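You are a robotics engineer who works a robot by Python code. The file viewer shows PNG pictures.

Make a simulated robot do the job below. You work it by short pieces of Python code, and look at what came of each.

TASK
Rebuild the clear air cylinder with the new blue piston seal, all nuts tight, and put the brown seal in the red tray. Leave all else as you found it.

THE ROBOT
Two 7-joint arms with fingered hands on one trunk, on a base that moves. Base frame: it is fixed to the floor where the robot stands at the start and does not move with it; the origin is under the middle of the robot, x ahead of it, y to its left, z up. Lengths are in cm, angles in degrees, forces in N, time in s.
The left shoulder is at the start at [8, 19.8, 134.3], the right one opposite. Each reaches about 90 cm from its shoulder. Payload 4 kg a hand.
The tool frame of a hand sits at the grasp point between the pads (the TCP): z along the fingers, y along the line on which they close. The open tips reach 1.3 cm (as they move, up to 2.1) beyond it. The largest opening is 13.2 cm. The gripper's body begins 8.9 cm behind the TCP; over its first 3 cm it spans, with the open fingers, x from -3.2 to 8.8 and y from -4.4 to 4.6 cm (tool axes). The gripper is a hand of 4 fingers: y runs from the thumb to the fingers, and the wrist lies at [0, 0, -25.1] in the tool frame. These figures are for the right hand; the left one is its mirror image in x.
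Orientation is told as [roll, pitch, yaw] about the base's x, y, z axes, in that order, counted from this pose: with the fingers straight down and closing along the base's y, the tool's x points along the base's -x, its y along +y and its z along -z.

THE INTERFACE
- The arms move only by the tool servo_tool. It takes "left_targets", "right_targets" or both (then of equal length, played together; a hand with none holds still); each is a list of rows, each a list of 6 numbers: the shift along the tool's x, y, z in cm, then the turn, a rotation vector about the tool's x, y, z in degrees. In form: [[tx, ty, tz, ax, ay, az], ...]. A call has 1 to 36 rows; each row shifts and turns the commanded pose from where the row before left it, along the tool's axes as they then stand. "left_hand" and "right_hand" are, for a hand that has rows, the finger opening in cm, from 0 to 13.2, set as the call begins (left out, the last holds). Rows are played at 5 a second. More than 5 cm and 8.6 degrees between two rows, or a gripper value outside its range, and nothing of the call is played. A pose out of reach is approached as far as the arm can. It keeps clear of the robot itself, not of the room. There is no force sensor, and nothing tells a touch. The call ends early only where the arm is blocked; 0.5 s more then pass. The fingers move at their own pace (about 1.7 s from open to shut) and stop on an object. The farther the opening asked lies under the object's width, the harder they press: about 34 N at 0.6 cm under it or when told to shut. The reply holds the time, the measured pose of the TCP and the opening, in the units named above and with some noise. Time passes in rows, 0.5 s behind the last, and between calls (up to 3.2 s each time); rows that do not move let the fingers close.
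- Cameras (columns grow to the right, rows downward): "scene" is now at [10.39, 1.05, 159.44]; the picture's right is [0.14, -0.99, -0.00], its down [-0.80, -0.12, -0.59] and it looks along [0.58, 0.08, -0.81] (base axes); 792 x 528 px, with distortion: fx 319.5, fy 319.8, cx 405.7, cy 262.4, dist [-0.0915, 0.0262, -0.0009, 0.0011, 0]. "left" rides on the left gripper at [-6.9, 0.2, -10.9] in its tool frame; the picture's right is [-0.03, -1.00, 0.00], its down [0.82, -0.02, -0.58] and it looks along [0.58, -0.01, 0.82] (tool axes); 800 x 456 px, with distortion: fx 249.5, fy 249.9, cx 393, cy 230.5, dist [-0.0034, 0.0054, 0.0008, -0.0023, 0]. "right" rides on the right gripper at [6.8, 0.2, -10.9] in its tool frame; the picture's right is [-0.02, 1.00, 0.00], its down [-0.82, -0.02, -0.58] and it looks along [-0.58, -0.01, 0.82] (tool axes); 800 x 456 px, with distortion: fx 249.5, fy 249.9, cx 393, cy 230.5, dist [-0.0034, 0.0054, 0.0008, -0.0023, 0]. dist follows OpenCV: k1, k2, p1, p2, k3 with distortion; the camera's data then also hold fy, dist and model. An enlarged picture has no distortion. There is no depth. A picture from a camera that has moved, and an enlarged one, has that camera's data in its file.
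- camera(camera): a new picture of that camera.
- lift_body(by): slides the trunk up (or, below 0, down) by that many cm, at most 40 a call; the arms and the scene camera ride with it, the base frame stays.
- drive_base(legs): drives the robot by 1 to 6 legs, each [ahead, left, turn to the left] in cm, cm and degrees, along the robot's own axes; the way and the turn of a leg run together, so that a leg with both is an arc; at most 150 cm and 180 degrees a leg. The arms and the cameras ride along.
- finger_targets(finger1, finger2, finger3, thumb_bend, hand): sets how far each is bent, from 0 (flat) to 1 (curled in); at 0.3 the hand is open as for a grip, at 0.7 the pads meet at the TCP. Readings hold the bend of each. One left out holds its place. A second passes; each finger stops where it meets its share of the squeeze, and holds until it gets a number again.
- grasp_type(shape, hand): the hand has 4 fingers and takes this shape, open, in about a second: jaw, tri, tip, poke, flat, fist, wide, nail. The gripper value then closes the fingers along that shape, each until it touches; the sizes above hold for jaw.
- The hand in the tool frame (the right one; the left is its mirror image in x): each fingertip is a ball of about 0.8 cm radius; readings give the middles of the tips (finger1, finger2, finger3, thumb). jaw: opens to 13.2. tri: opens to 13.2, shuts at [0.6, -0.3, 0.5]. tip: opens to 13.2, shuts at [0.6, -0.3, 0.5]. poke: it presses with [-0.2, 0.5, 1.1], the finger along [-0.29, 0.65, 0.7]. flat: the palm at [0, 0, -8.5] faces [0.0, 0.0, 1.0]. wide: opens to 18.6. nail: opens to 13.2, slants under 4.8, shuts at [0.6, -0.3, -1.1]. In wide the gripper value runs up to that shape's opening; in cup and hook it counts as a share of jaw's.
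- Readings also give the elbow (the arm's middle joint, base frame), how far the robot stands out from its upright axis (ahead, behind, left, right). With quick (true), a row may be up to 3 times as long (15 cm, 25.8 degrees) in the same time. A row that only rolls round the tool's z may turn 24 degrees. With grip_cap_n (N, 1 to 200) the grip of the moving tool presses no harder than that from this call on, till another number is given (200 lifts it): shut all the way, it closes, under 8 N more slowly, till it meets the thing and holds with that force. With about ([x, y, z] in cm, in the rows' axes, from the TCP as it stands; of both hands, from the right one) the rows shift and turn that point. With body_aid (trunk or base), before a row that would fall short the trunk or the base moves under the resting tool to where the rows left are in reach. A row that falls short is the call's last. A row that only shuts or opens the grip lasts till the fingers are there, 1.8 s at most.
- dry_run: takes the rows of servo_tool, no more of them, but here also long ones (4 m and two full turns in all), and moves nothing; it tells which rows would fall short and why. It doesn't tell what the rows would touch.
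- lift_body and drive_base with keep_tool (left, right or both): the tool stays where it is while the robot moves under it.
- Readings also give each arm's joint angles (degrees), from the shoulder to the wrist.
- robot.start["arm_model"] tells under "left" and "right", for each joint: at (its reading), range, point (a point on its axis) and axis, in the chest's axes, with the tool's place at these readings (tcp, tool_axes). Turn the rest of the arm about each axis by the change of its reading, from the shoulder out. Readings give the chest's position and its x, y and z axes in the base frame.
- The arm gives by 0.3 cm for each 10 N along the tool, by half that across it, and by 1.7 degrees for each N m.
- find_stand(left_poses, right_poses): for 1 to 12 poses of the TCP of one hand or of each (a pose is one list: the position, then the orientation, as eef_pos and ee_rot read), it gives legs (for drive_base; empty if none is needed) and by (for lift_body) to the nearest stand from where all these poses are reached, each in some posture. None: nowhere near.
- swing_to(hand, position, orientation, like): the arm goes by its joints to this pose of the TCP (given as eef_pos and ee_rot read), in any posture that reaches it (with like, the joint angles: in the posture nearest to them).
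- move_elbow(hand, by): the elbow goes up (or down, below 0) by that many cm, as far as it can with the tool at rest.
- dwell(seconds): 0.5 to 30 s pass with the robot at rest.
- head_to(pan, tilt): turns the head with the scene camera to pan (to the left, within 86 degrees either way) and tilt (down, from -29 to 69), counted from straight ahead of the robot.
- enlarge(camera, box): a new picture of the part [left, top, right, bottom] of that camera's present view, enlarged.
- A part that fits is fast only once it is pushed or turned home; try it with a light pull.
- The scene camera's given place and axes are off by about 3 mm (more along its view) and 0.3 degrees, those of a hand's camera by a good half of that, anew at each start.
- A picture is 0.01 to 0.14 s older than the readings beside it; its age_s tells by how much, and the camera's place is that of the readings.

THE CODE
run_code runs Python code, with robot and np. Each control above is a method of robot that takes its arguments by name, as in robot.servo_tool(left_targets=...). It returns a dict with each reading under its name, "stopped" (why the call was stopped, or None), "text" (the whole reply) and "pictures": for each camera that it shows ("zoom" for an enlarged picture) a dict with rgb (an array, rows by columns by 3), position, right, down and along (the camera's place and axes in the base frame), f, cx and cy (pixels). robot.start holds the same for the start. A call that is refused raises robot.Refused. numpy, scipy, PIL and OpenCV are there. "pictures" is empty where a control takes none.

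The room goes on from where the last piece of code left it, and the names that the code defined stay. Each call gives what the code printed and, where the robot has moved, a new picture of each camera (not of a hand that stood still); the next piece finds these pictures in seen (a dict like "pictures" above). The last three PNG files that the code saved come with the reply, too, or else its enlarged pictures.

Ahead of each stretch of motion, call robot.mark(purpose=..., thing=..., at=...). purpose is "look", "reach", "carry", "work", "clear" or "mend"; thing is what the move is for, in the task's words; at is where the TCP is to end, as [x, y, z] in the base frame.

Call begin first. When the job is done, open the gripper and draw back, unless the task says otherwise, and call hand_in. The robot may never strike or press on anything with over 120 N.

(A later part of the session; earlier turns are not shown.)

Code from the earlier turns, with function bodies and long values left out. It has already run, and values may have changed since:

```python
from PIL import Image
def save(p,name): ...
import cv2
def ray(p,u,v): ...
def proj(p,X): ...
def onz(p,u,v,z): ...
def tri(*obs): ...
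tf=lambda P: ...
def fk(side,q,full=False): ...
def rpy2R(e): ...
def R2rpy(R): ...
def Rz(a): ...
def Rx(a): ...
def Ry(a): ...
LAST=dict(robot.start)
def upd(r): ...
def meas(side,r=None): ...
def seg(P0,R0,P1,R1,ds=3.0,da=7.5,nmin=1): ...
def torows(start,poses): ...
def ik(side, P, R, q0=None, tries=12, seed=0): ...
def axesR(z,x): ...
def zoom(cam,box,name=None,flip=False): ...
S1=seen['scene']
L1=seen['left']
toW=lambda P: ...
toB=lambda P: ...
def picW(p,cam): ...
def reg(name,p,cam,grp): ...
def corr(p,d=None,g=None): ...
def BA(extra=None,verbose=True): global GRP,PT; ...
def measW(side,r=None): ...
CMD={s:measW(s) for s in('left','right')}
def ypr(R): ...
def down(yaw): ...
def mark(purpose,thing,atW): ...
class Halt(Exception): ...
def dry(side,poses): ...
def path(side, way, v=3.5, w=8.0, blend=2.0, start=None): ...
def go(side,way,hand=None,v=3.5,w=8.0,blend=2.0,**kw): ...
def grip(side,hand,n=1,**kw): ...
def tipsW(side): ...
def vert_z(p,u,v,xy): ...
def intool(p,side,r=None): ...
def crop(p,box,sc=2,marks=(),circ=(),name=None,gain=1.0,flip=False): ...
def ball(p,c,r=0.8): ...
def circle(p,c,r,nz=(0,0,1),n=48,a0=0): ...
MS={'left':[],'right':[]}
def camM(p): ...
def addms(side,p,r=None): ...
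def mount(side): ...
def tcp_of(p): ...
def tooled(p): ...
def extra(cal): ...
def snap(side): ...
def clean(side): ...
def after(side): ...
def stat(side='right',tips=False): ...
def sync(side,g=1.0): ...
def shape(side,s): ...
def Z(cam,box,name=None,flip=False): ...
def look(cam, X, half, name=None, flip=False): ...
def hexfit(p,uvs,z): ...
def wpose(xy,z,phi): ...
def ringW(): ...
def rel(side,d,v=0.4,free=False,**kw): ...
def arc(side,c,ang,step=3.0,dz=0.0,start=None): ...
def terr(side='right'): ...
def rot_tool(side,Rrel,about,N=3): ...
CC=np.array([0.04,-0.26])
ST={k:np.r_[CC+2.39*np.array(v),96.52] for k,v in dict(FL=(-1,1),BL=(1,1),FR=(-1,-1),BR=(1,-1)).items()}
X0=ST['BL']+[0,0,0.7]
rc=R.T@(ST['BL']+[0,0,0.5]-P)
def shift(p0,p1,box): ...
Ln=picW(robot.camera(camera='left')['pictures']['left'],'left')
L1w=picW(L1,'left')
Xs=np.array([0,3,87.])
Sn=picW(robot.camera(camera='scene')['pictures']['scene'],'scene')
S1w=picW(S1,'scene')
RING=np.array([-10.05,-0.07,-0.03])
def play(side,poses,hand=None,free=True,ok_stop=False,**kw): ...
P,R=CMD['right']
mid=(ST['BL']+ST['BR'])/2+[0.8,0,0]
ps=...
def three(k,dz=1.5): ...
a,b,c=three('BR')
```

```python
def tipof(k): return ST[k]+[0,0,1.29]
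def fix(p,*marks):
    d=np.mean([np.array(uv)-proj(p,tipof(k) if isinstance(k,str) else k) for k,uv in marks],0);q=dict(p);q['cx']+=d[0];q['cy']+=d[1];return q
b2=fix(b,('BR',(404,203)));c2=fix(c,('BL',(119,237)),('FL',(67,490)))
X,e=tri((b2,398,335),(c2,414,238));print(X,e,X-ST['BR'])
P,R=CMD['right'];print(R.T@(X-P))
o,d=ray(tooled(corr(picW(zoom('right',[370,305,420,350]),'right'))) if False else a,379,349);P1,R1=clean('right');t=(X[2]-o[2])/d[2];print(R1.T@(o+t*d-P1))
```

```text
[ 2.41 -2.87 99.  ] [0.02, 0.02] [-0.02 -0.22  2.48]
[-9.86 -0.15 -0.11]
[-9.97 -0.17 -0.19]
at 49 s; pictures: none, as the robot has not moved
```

```python
RING=np.array([-9.92,-0.16,-0.13]);RB=RING+[0,0,0.9]
mark('work','nut',wpose(ST['BR'],96.5,-120)[0])
P,R=CMD['right']
play('right',[(P+[0.02,0.2,-0.25],R),(P+[0.02,0.22,-0.6],R),(P+[0.02,0.22,-0.82],R)],free=False);stat()
a,b,c=three('BR',1.0)
```

```text
right t 49.5 pos [ -2.55 -11.07  98.03] rpy [ 0.13 -0.28 60.11] err [0.08 0.04 0.01] [0.05 0.09 0.13] open 1.14 j [-26. -20.  68.  65. 120. 148.  -4.] trunk 139.19 stop None
at 50 s; pictures: scene, right, a.png, b.png, c.png
```

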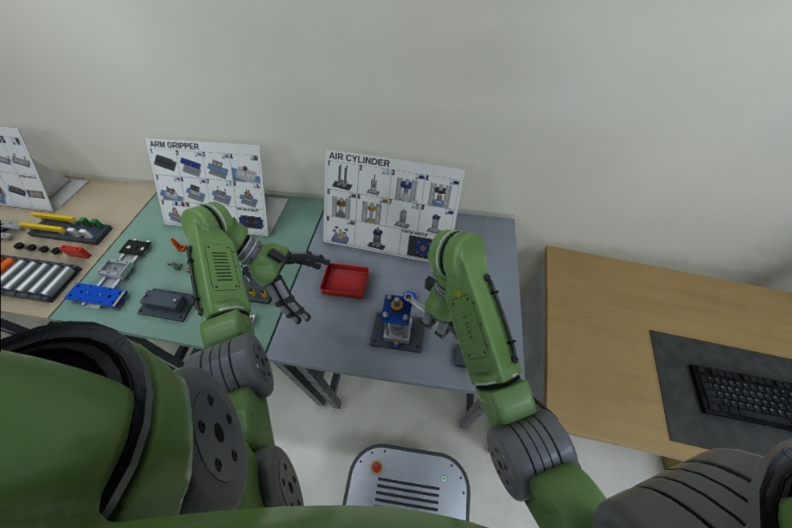

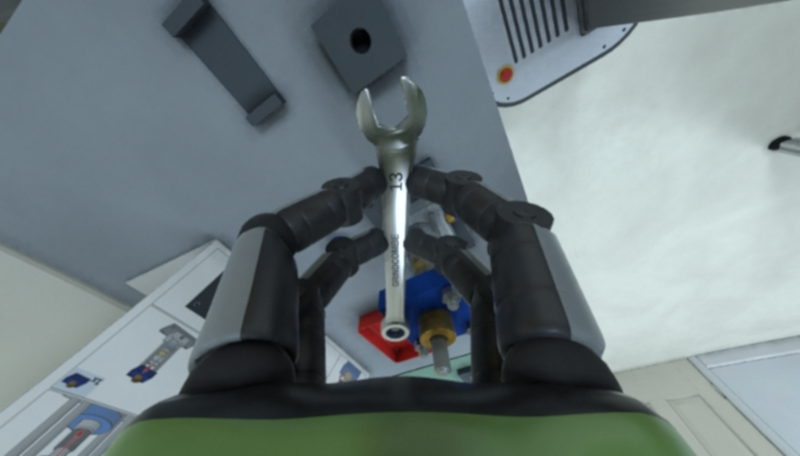

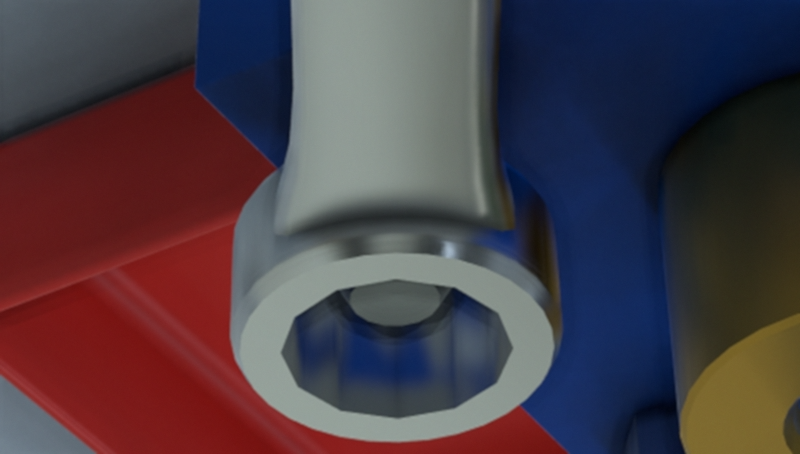

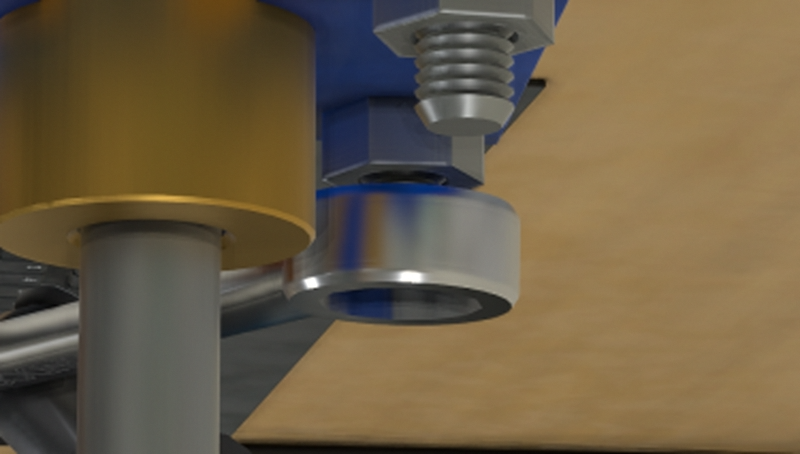

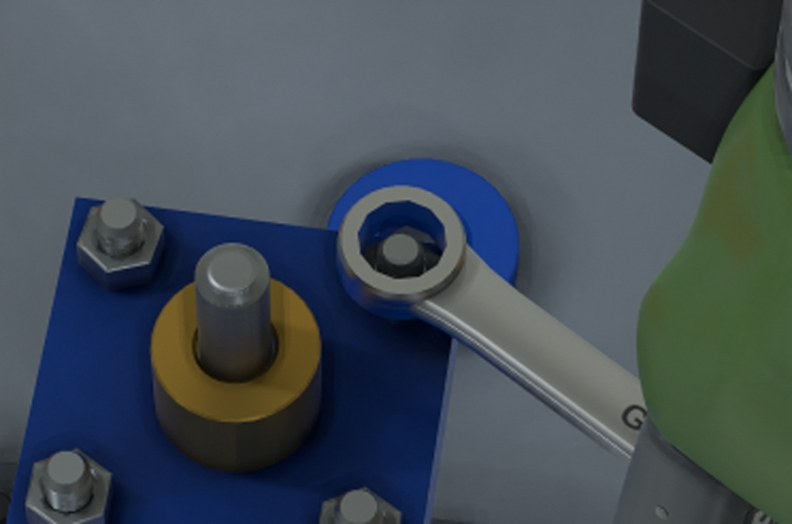

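```python
rel('right',[0,0,-0.72],v=0.25);stat('right',True);print(terr())
a,b,c=three('BR',0.7)
```

```text
right t 50.5 pos [ -2.6  -11.06  97.37] rpy [ 0.07 -0.33 59.91] err [0.03 0.05 0.06] [ 0.07  0.02 -0.08] open 1.14 j [-26. -20.  66.  66. 122. 146.  -3.] trunk 139.19 stop None
  tips [[1.81, 1.28, 0.4], [-1.82, 1.1, 0.43], [-1.81, -1.06, 0.39], [1.82, -1.11, 0.45]] [0.68, 0.69, 0.69, 0.67]
(array([-0.06, -0.  , -0.06]), array([-0.05, -0.05,  0.08]))
at 51 s; pictures: scene, right, a.png, b.png, c.png
```

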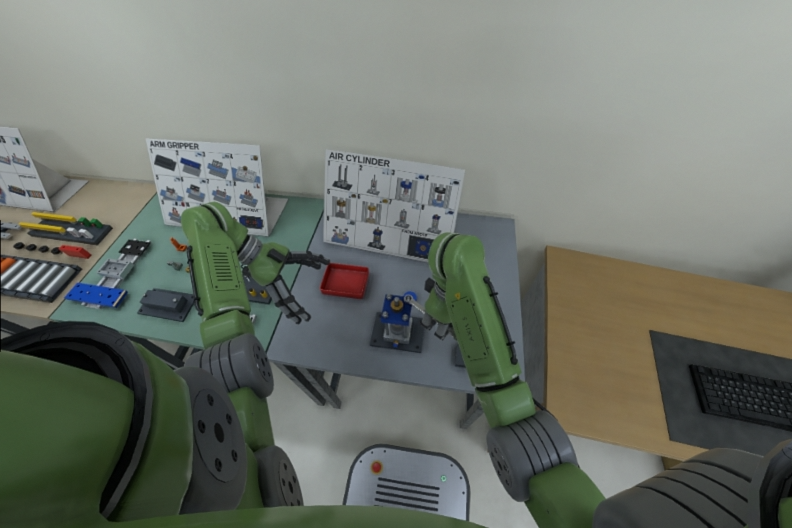

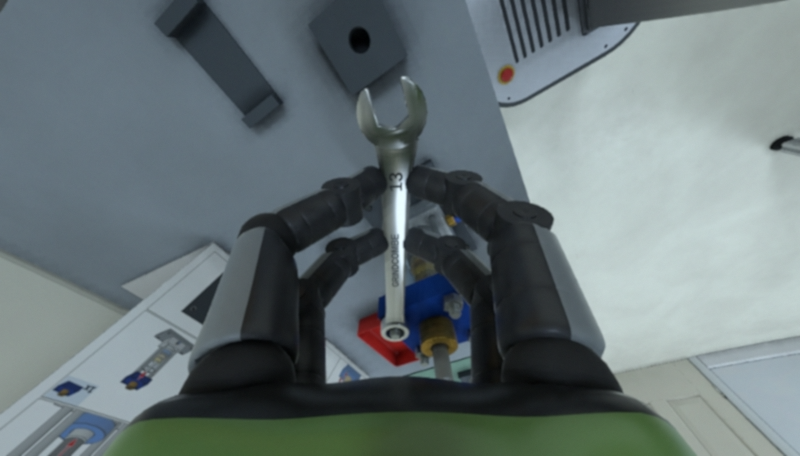

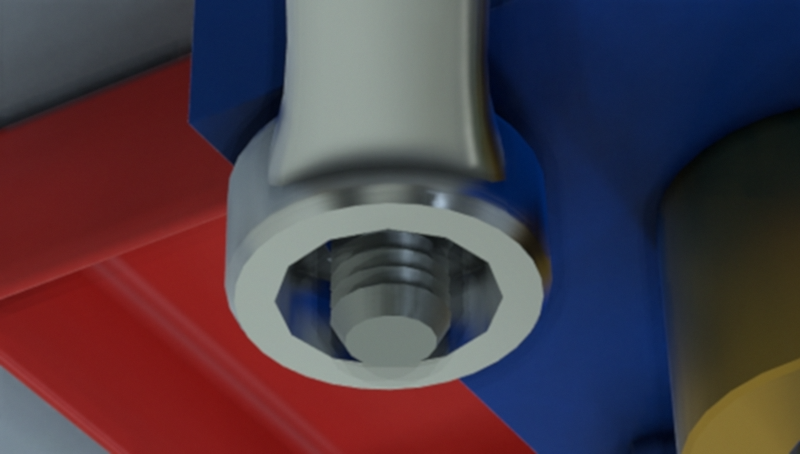

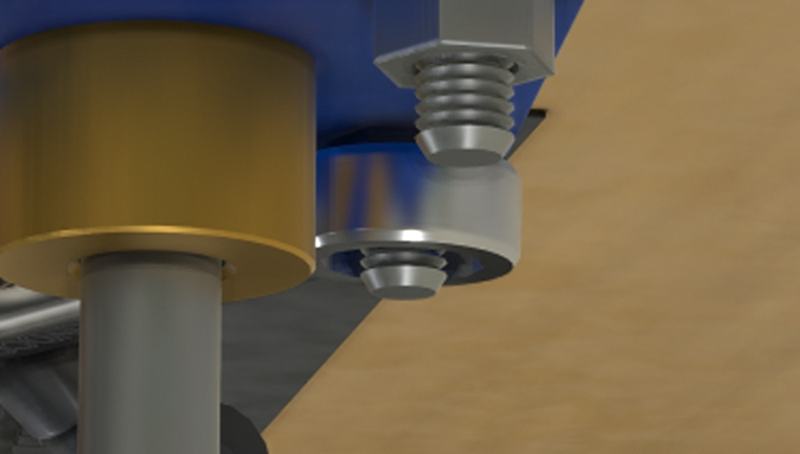

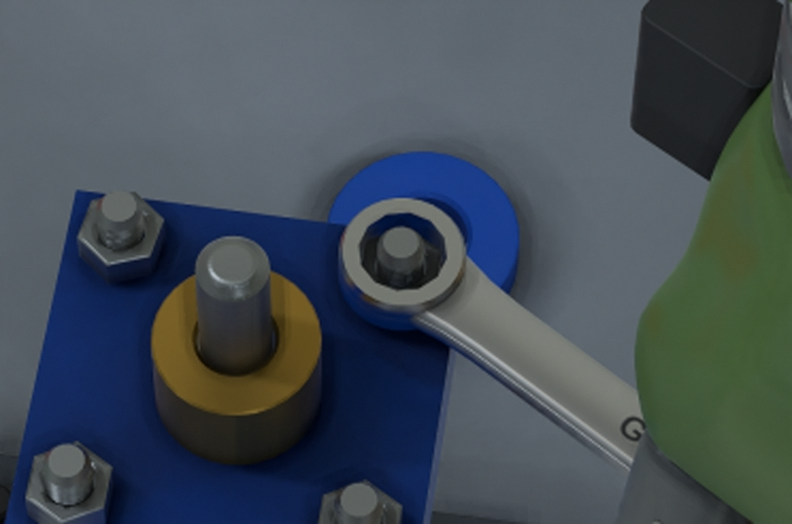

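```python
def gray(p): return cv2.cvtColor(p['rgb'],cv2.COLOR_RGB2GRAY).astype(np.float32)
def tmatch(g0,g1,box,m=40):
    x0,y0,x1,y1=box;t=g0[y0:y1,x0:x1];X0_,Y0_=max(0,x0-m),max(0,y0-m);S=g1[Y0_:y1+m,X0_:x1+m]
    r=cv2.matchTemplate(S,t,cv2.TM_CCOEFF_NORMED);_,mx,_,(i,j)=cv2.minMaxLoc(r)
    def sub(a,b,c): return 0.5*(a-c)/(a-2*b+c) if (a-2*b+c)!=0 else 0
    di=sub(*r[j,i-1:i+2]) if 0<i<r.shape[1]-1 else 0;dj=sub(*r[j-1:j+2,i]) if 0<j<r.shape[0]-1 else 0
    return np.array([X0_+i+di-x0,Y0_+j+dj-y0]),round(mx,2)
GB=[335,150,460,220]
def gpic(): return zoom('right',GB)
g0=gpic();save(g0,'a.png');G0=gray(g0)
piv=CMD['right'][0]+CMD['right'][1]@RB
strip=[g0['rgb']]
tot=0
for st in(4,4,4,6,8,12,20):
    play('right',arc('right',piv,st,3 if st>6 else 2),free=False);tot+=st
    g=gpic();strip.append(g['rgb']);print(tot,terr(),LAST['right_opening'],np.array(LAST['right_fingertips'])[:,1],tmatch(G0,gray(g),(365,155,440,265)),tmatch(G0,gray(g),(560,90,780,330)),tmatch(G0,gray(g),(20,110,240,330)))
    if abs(terr()[0][1])>0.6: break
def sheet(ims,cols,name,sc=0.5):
    ims=[cv2.resize(np.asarray(i),None,fx=sc,fy=sc,interpolation=cv2.INTER_AREA) for i in ims];h=max(i.shape[0] for i in ims);w=max(i.shape[1] for i in ims)
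    S=np.zeros((h*int(np.ceil(len(ims)/cols)),w*cols,3),np.uint8)
    for k,i in enumerate(ims): S[k//cols*h:k//cols*h+i.shape[0],k%cols*w:k%cols*w+i.shape[1]]=i
    Image.fromarray(S).save(name)
sheet(strip,3,'b.png');look('right',ST['BR']+[0,0,.7],2.6,'c.png');
```

```text
4 (array([-0.01, -0.1 , -0.04]), array([ 0.26, -0.03,  0.06])) 1.14 [ 1.28  1.1  -1.06 -1.11] (array([-1.14,  0.84], dtype=float32), 0.99) (array([-0.57,  0.21], dtype=float32), 0.97) (array([-0.22, -0.05], dtype=float32), 1.0)
8 (array([-0.06, -0.02, -0.03]), array([-0.25, -0.17,  0.01])) 1.14 [ 1.28  1.1  -1.06 -1.05] (array([-0.91,  2.07], dtype=float32), 0.96) (array([-0.05,  0.24], dtype=float32), 0.94) (array([1.88, 6.86], dtype=float32), 0.99)
12 (array([-0.05, -0.1 , -0.07]), array([-0.14, -0.03,  0.06])) 1.14 [ 1.28  1.1  -1.06 -1.05] (array([-1.78,  2.29], dtype=float32), 0.89) (array([-0.76,  0.08], dtype=float32), 0.93) (array([2.37, 7.34], dtype=float32), 0.99)
18 (array([ 0.03, -0.14,  0.07]), array([ 0.05, -0.11, -0.14])) 1.14 [ 1.28  1.1  -1.06 -1.05] (array([-1.54,  1.48], dtype=float32), 0.9) (array([-0.74, -0.28], dtype=float32), 0.93) (array([2.22, 7.35], dtype=float32), 0.98)
26 (array([-0.1 , -0.02, -0.04]), array([0.26, 0.15, 0.18])) 1.14 [ 1.28  1.1  -1.06 -1.05] (array([-1.78,  1.76], dtype=float32), 0.66) (array([-1.44, -0.57], dtype=float32), 0.93) (array([2.12, 7.37], dtype=float32), 0.97)
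38 (array([-0.06, -0.02, -0.09]), array([ 0.14, -0.05,  0.01])) 1.14 [ 1.28  1.1  -1.06 -1.1 ] (array([-2.14, -1.23], dtype=float32), 0.35) (array([-1.44, -0.54], dtype=float32), 0.92) (array([ 0.11, -1.86], dtype=float32), 0.97)
58 (array([ 0.03, -0.02, -0.07]), array([-0.11, -0.03, -0.1 ])) 1.14 [ 1.28  1.1  -1.06 -1.1 ] (array([-0.83, -0.82], dtype=float32), 0.71) (array([-0.64, -0.81], dtype=float32), 0.93) (array([ 0.04, -2.34], dtype=float32), 0.97)
at 58 s; pictures: scene, right, a.png, b.png, c.png
```

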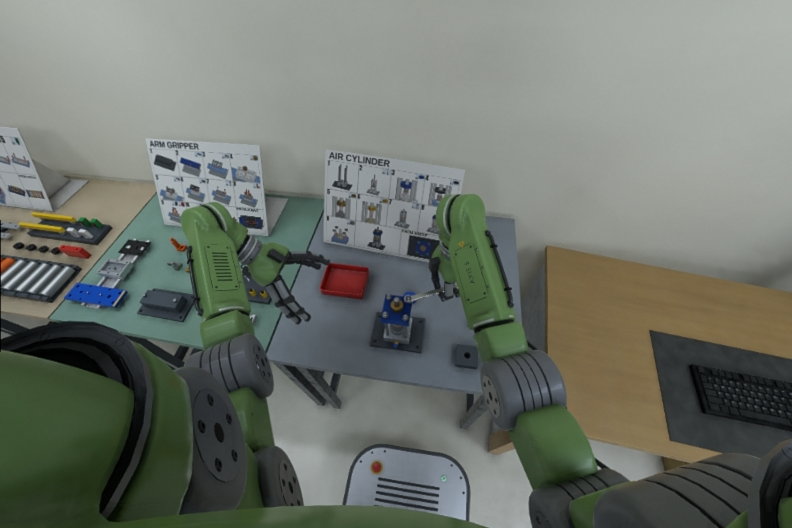

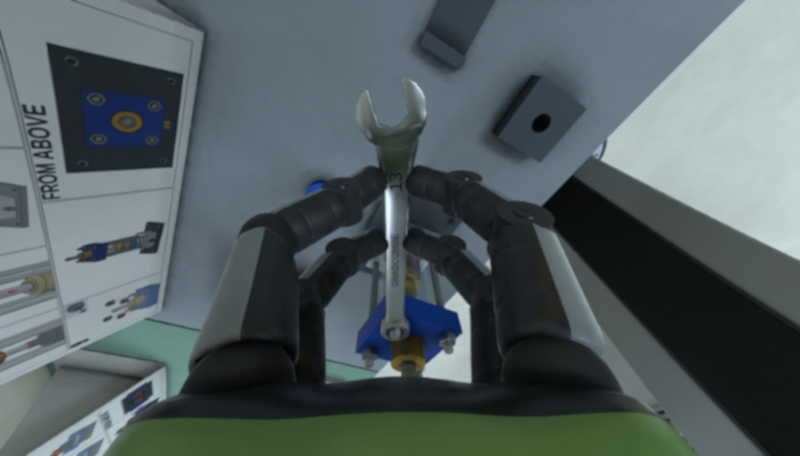

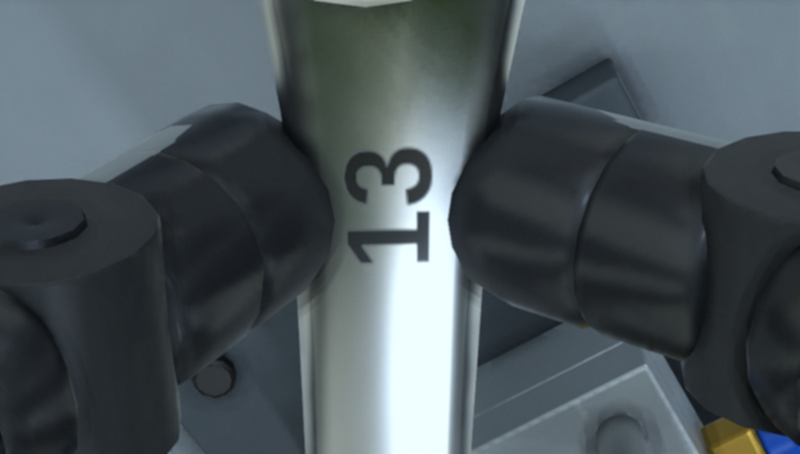

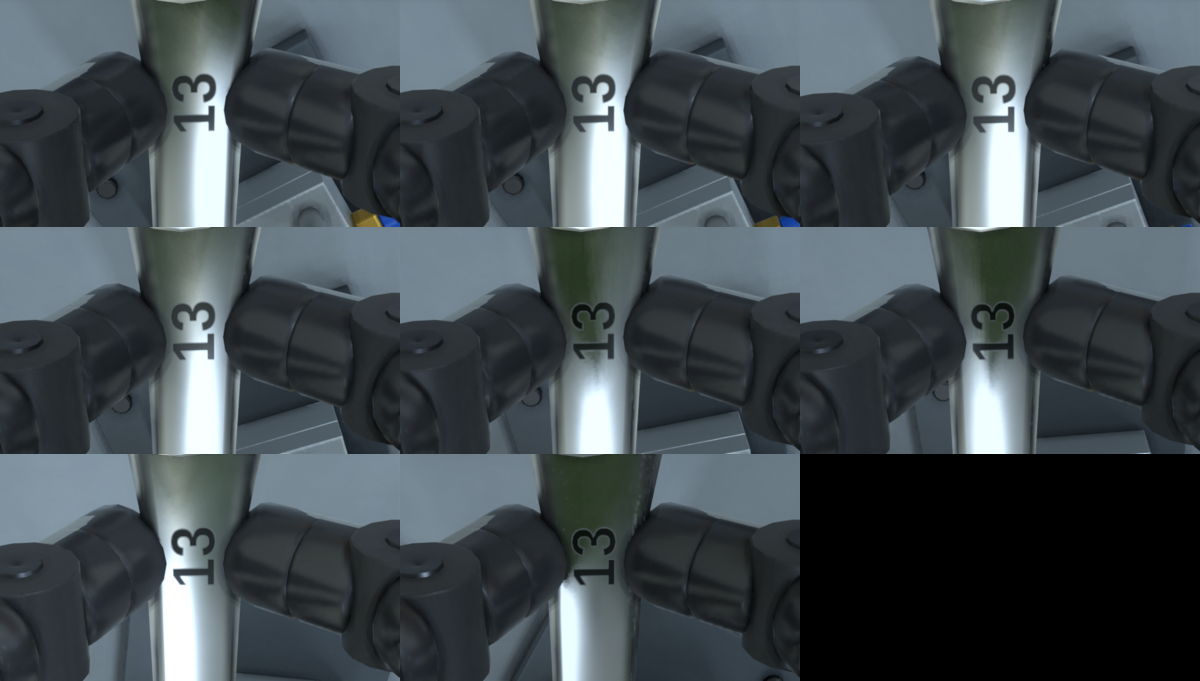

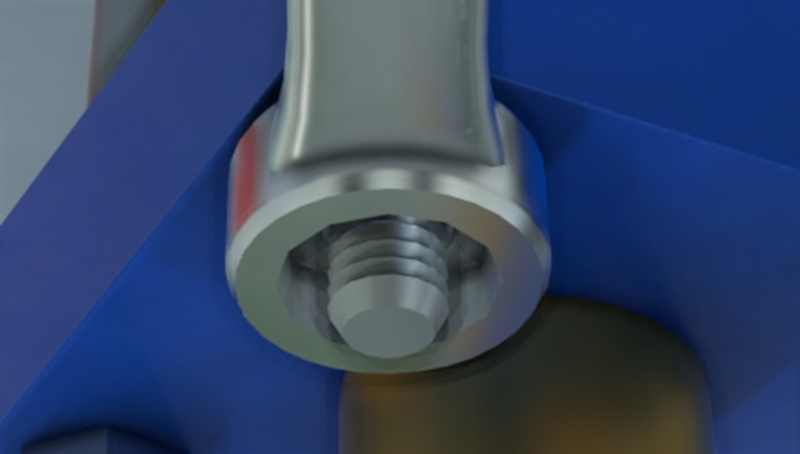

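```python
def liftoff(back=-2):
    ps=arc('right',piv,back,2);P,R=ps[-1]
    return ps+[(P+[0,0,z],R) for z in(0.15,0.4,0.8,1.4)]
print(piv-ST['BR'])
DW=(piv-ST['BR'])*[1,1,0]
mark('carry','wrench',wpose(ST['FR'],96.5,-120)[0])
ps=liftoff();P,R=ps[-1]
ps+=path('right',[(P+[0,0,1.0],R),wpose((ST['FR']+ST['BR'])/2+[0,-.5,0],99.2,-90),wpose(ST['FR']+DW,98.9,-120),wpose(ST['FR']+DW,98.0,-120)],v=2.5,w=7.5,blend=1.5,start=ps[-1])
play('right',ps,free=False);stat('right',True)
a,b,c=three('FR')
```

```text
[0.04 0.05 0.06]
right t 61.1 pos [ -7.49 -11.17  98.76] rpy [-0.15 -0.39 60.15] err [-0.08 -0.06  0.04] [ 0.01 -0.17  0.15] open 1.14 j [-29. -33.  75.  71. 119. 149.  -2.] trunk 139.24 stop None
  tips [[1.81, 1.28, 0.4], [-1.82, 1.1, 0.43], [-1.81, -1.06, 0.39], [1.95, -1.1, 0.5]] [0.68, 0.69, 0.69, 0.67]
at 61 s; pictures: scene, right, a.png, b.png, c.png
```

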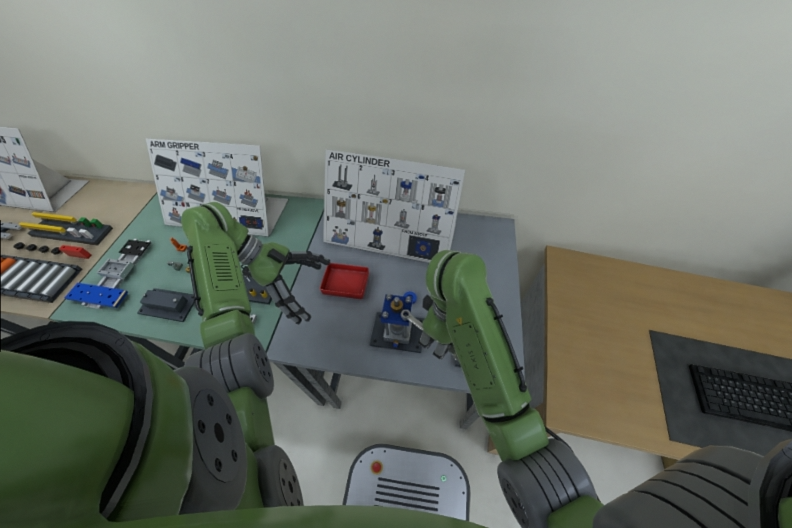

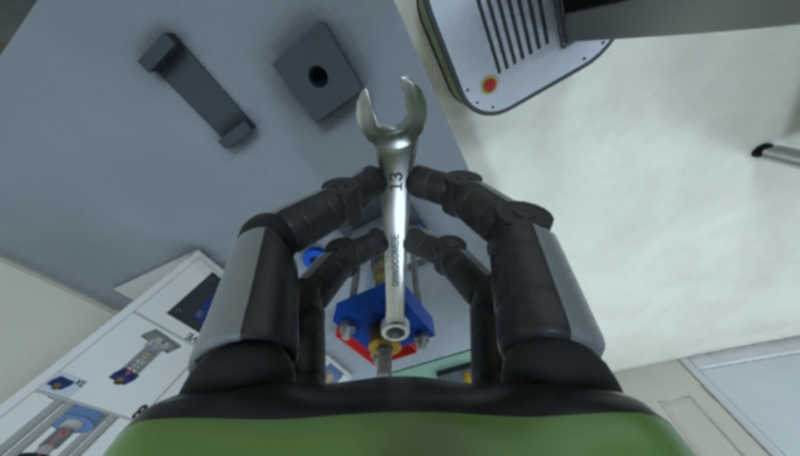

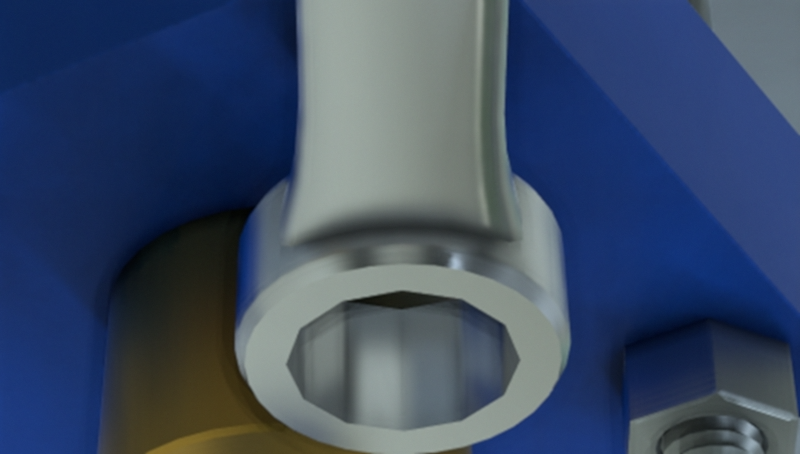

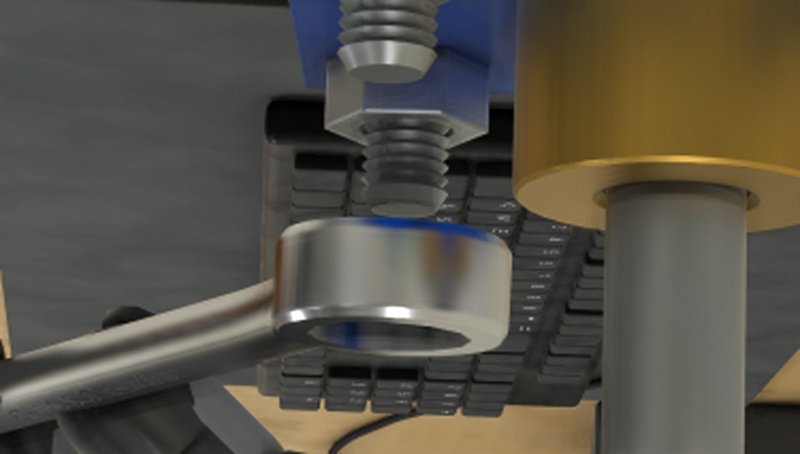

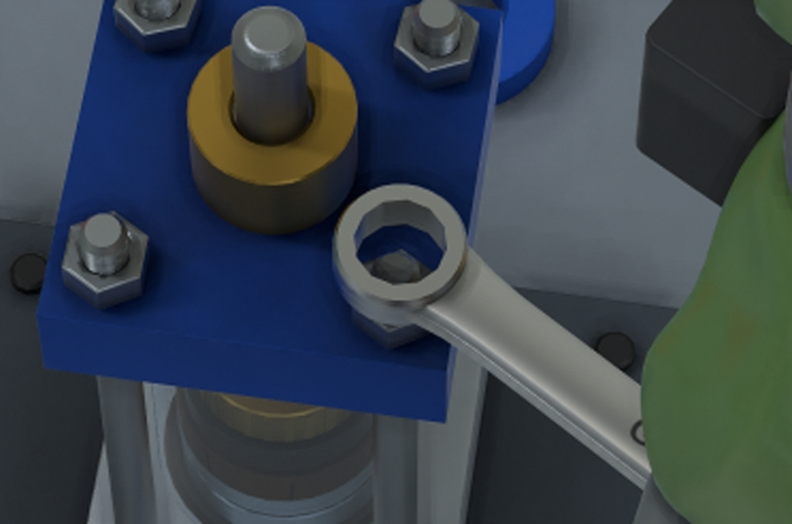

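```python
b2=fix(b,('FR',(406,206)));c2=fix(c,('FL',(103,229)),('BR',(435,12)))
X,e=tri((b2,391,334),(c2,400,236));d=ST['FR']-X;print(X,e,d)
mark('work','nut',wpose(ST['FR'],96.5,-120)[0])
def seat(d,ztop=97.47):
    P,R=CMD['right'];dz=ztop-(ST['FR'][2]-d[2]);dd=np.array([d[0],d[1],0])
    zs=np.array([.15,.35,.5,.62,.75,.88,1])*dz
    play('right',[(P+dd+[0,0,z],R) for z in zs],free=False);stat('right',True);print(terr())
seat(d)
a,b,c=three('FR',0.7)
```

```text
[-2.41 -2.74 99.  ] [0.04, 0.04] [ 0.06  0.09 -2.48]
right t 62.7 pos [ -7.37 -11.09  97.34] rpy [-0.23 -0.75 60.26] err [-0.03 -0.07  0.14] [ 0.27 -0.42  0.26] open 1.13 j [-29. -31.  71.  73. 122. 146.   1.] trunk 139.25 stop None
  tips [[1.84, 1.22, 0.37], [-1.82, 1.1, 0.43], [-1.81, -1.06, 0.39], [1.81, -1.26, 0.34]] [0.68, 0.69, 0.69, 0.67]
(array([ 0.08, -0.01, -0.15]), array([ 0.23, -0.45, -0.26]))
at 63 s; pictures: scene, right, a.png, b.png, c.png
```

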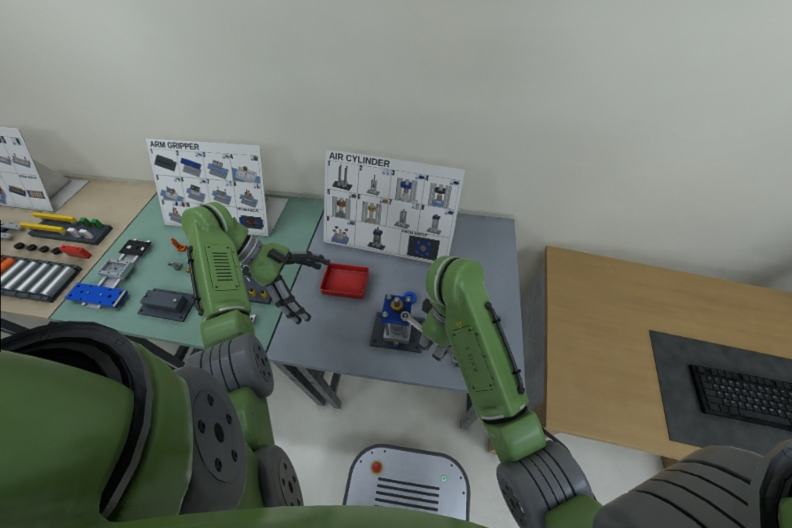

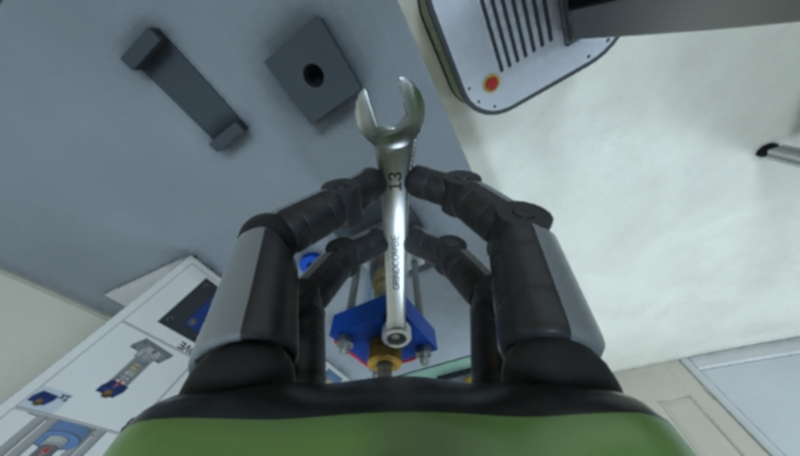

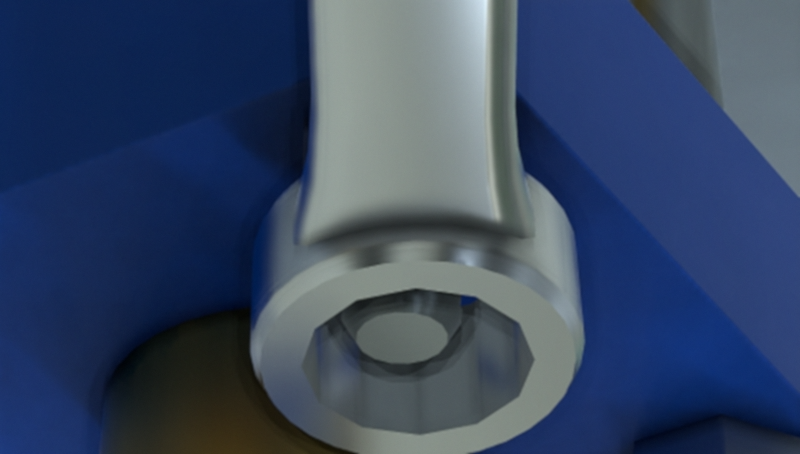

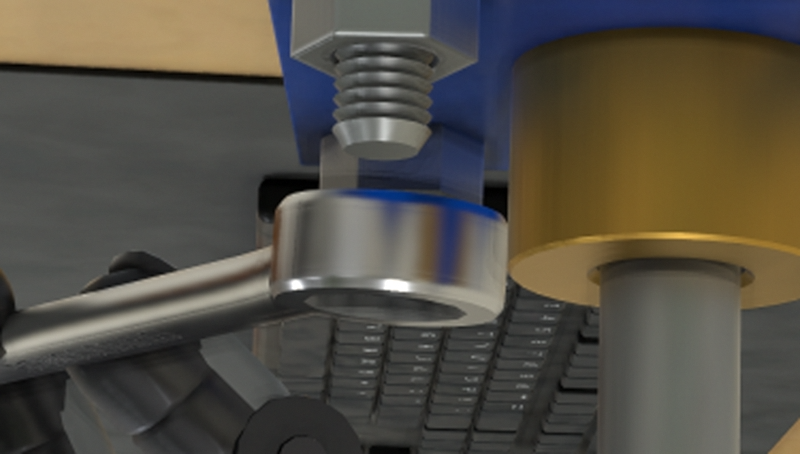

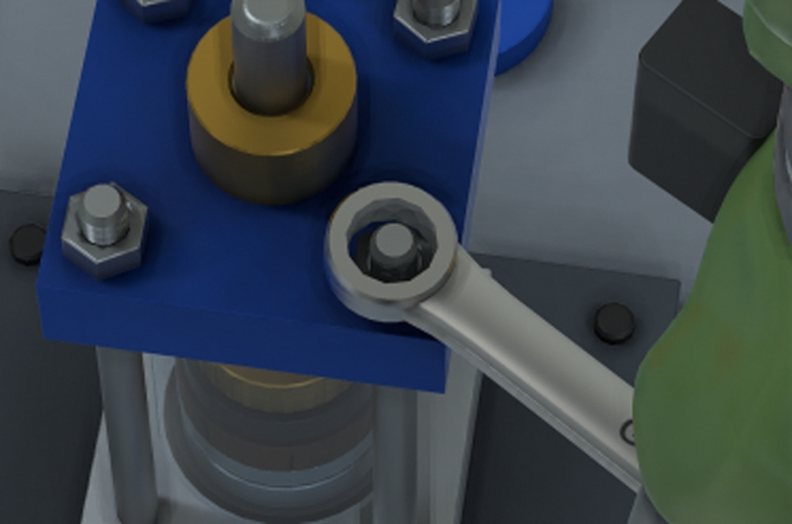

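```python
rel('right',[0.12,-0.03,0.03],v=0.06);stat('right',True);print(terr())
a,b,c=three('FR',0.7)
```

```text
right t 63.4 pos [ -7.25 -11.08  97.13] rpy [-0.07 -0.33 60.19] err [-0.03 -0.03 -0.1 ] [-0.01 -0.08  0.19] open 1.13 j [-29. -31.  71.  72. 122. 146.   0.] trunk 139.24 stop None
  tips [[1.84, 1.22, 0.37], [-1.82, 1.1, 0.43], [-1.81, -1.06, 0.39], [1.81, -1.26, 0.34]] [0.68, 0.69, 0.69, 0.67]
(array([0.04, 0.01, 0.1 ]), array([ 0.07, -0.03, -0.19]))
at 63 s; pictures: scene, a.png, b.png, c.png
```

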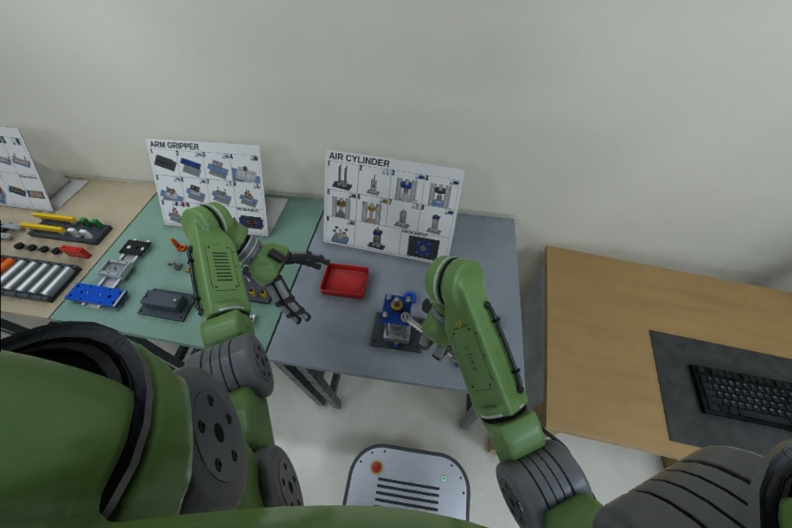

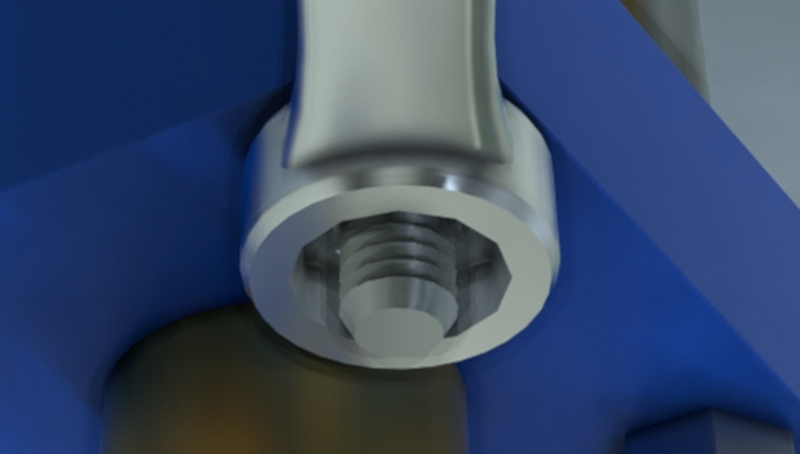

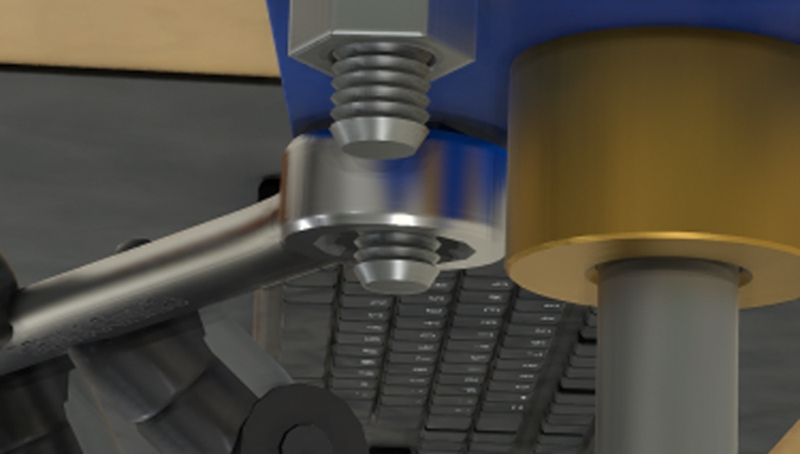

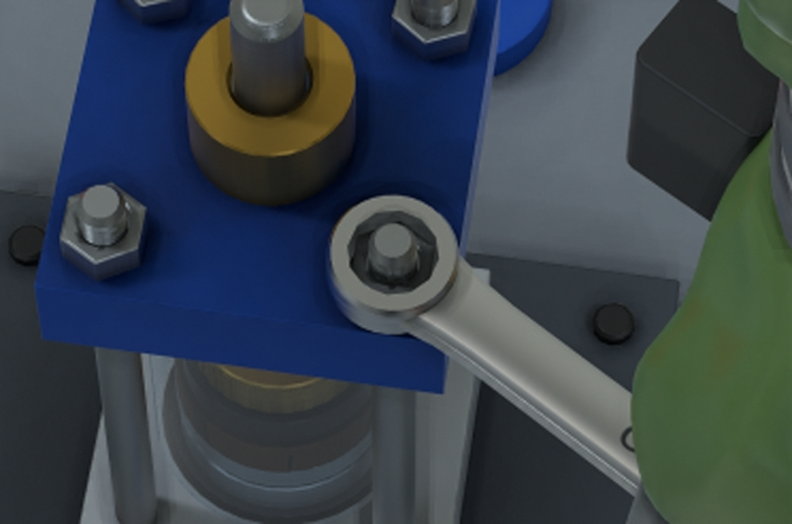

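```python
piv=CMD['right'][0]+CMD['right'][1]@RB;print(piv-ST['FR'])
play('right',arc('right',piv,58,4),free=False);print(terr(),LAST['right_opening'])
mark('carry','wrench',wpose(ST['FL'],96.5,-180)[0])
DW=np.array([0.1,0.05,0])
ps=liftoff();P,R=ps[-1]
ps+=path('right',[(P+[0,0,1.0],R),wpose((ST['FR']+ST['FL'])/2+[-.8,0,0],99.2,-120),wpose(ST['FL']+DW,98.9,-180),wpose(ST['FL']+DW,97.95,-180)],v=2.5,w=7.5,blend=1.5,start=ps[-1])
play('right',ps,free=False);stat('right',True)
a,b,c=three('FL')
```

```text
[ 0.22  0.11 -0.02]
(array([-0.03,  0.03,  0.01]), array([ 0.03,  0.05, -0.04])) 1.13
right t 71.8 pos [-12.17   2.37  98.7 ] rpy [ 0.34 -0.24  0.29] err [0.   0.03 0.03] [0.34 0.06 0.29] open 1.13 j [-50. -17.  65.  66. 120. 148.  79.] trunk 139.72 stop None
  tips [[1.84, 1.22, 0.37], [-1.82, 1.1, 0.43], [-1.81, -1.06, 0.39], [1.89, -1.03, 0.4]] [0.68, 0.69, 0.69, 0.67]
at 72 s; pictures: scene, right, a.png, b.png, c.png
```

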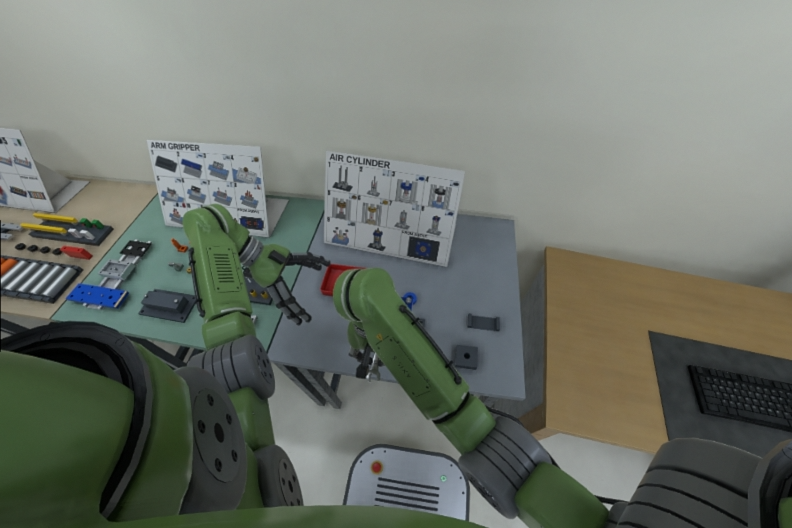

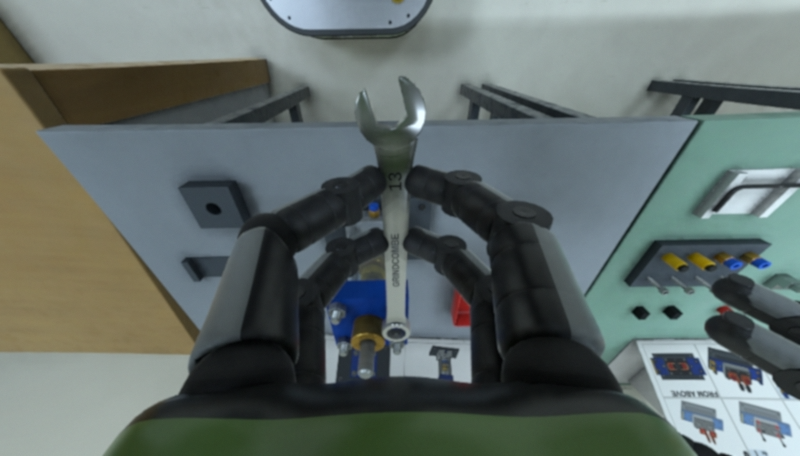

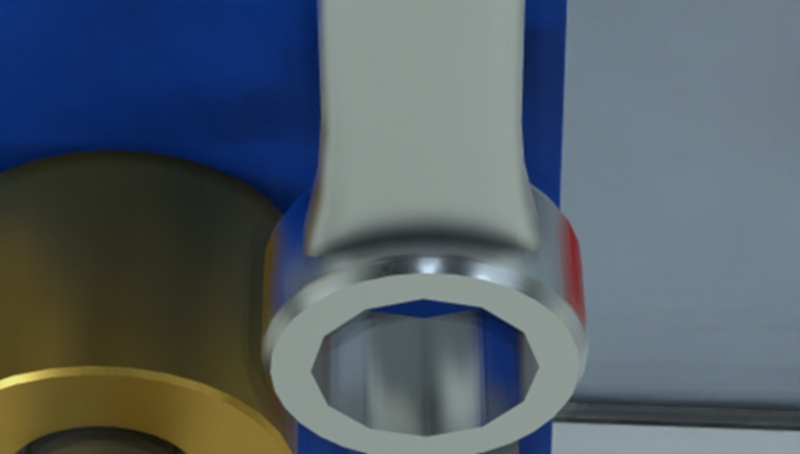

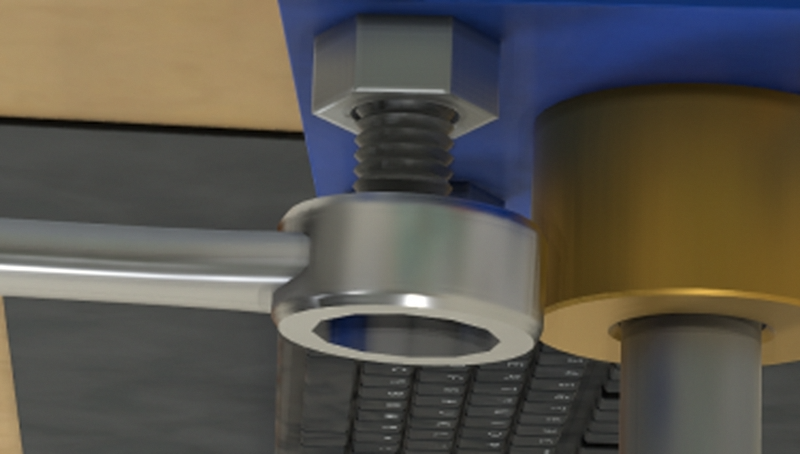

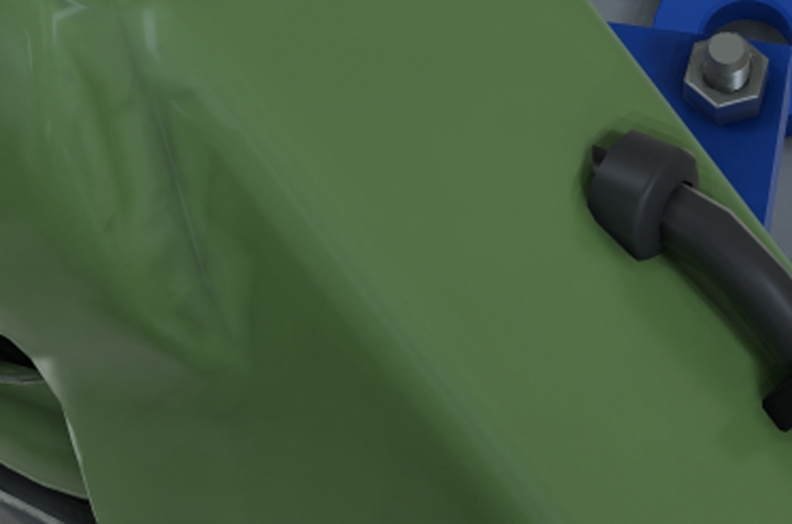

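```python
edge=onz(a,562,150,96.52);dy=3.11-edge[1];print(edge,dy)
Xa=onz(a,426,367,98.95);print(Xa,Xa[1]+dy-ST['FL'][1])
b2=fix(b,(ST['FL']+[0,0,.62],(406,111)));Xb=vert_z(b2,407,336,ST['FL']);print(Xb-ST['FL'])
mark('work','nut',wpose(ST['FL'],96.5,-180)[0])
P,R=CMD['right'];dd=np.array([-(Xb-ST['FL'])[0],-(Xa[1]+dy-ST['FL'][1]),0]);print(dd)
play('right',[(P+dd+[0,0,z],R) for z in(-.2,-.5,-.75)],free=False);stat()
a=look('right',ST['FL']+[0,0,1],2.6,'a.png');b=look('left',ST['FL']+[0,0,1],2.6,'b.png')
```

```text
[-1.11  3.36 96.52] -0.2520585265693951
[-2.18  2.31 98.95] -0.07050569887419655
[ 0.06 -0.    2.45]
[-0.06  0.07  0.  ]
right t 72.9 pos [-12.21   2.33  97.93] rpy [ 0.41 -0.36  0.27] err [ 0.03 -0.08  0.02] [ 0.41 -0.06  0.27] open 1.13 j [-50. -17.  63.  67. 121. 147.  80.] trunk 139.72 stop None
at 73 s; pictures: scene, right, a.png, b.png
```

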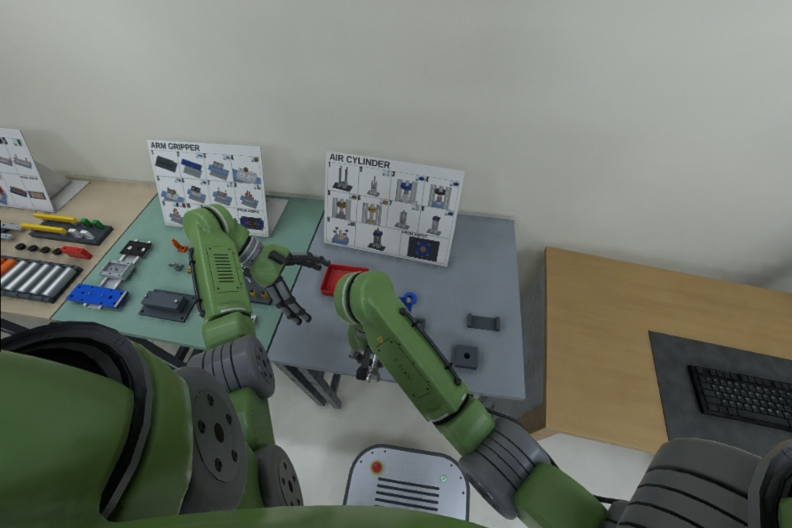

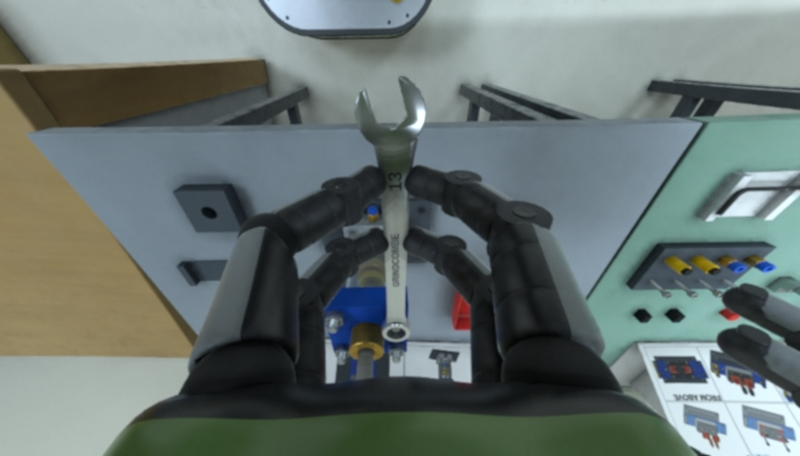

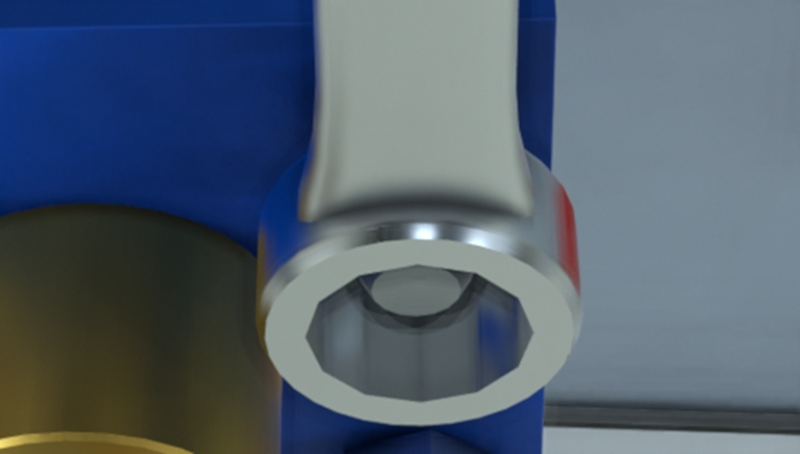

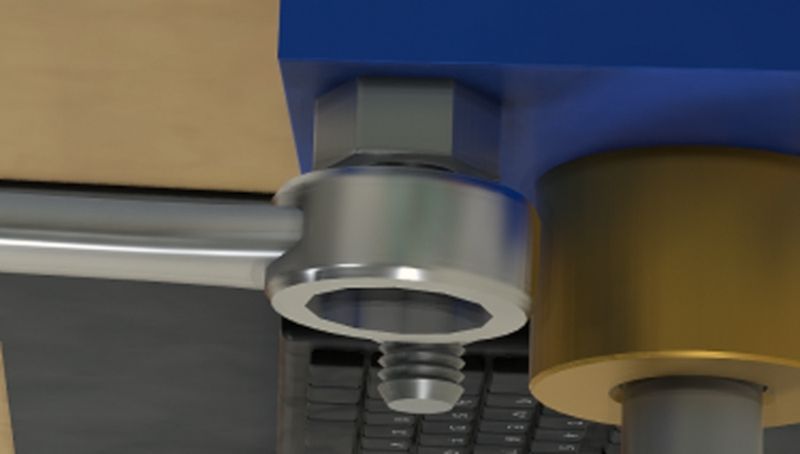

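```python
P,R=CMD['right'];dd=np.array([0.04,-0.01,0])
play('right',[(P+dd+[0,0,z],R) for z in(-.2,-.45,-.7)],free=False);stat();print(terr())
b=look('left',ST['FL']+[0,0,1],2.6,'b.png')
```

```text
right t 73.8 pos [-12.12   2.41  97.27] rpy [ 0.4  -0.39  0.35] err [0.08 0.01 0.05] [ 0.4  -0.09  0.35] open 1.13 j [-50. -16.  61.  67. 122. 145.  82.] trunk 139.72 stop None
(array([-0.08,  0.01, -0.05]), array([-0.4 , -0.09, -0.35]))
at 74 s; pictures: scene, right, b.png
```

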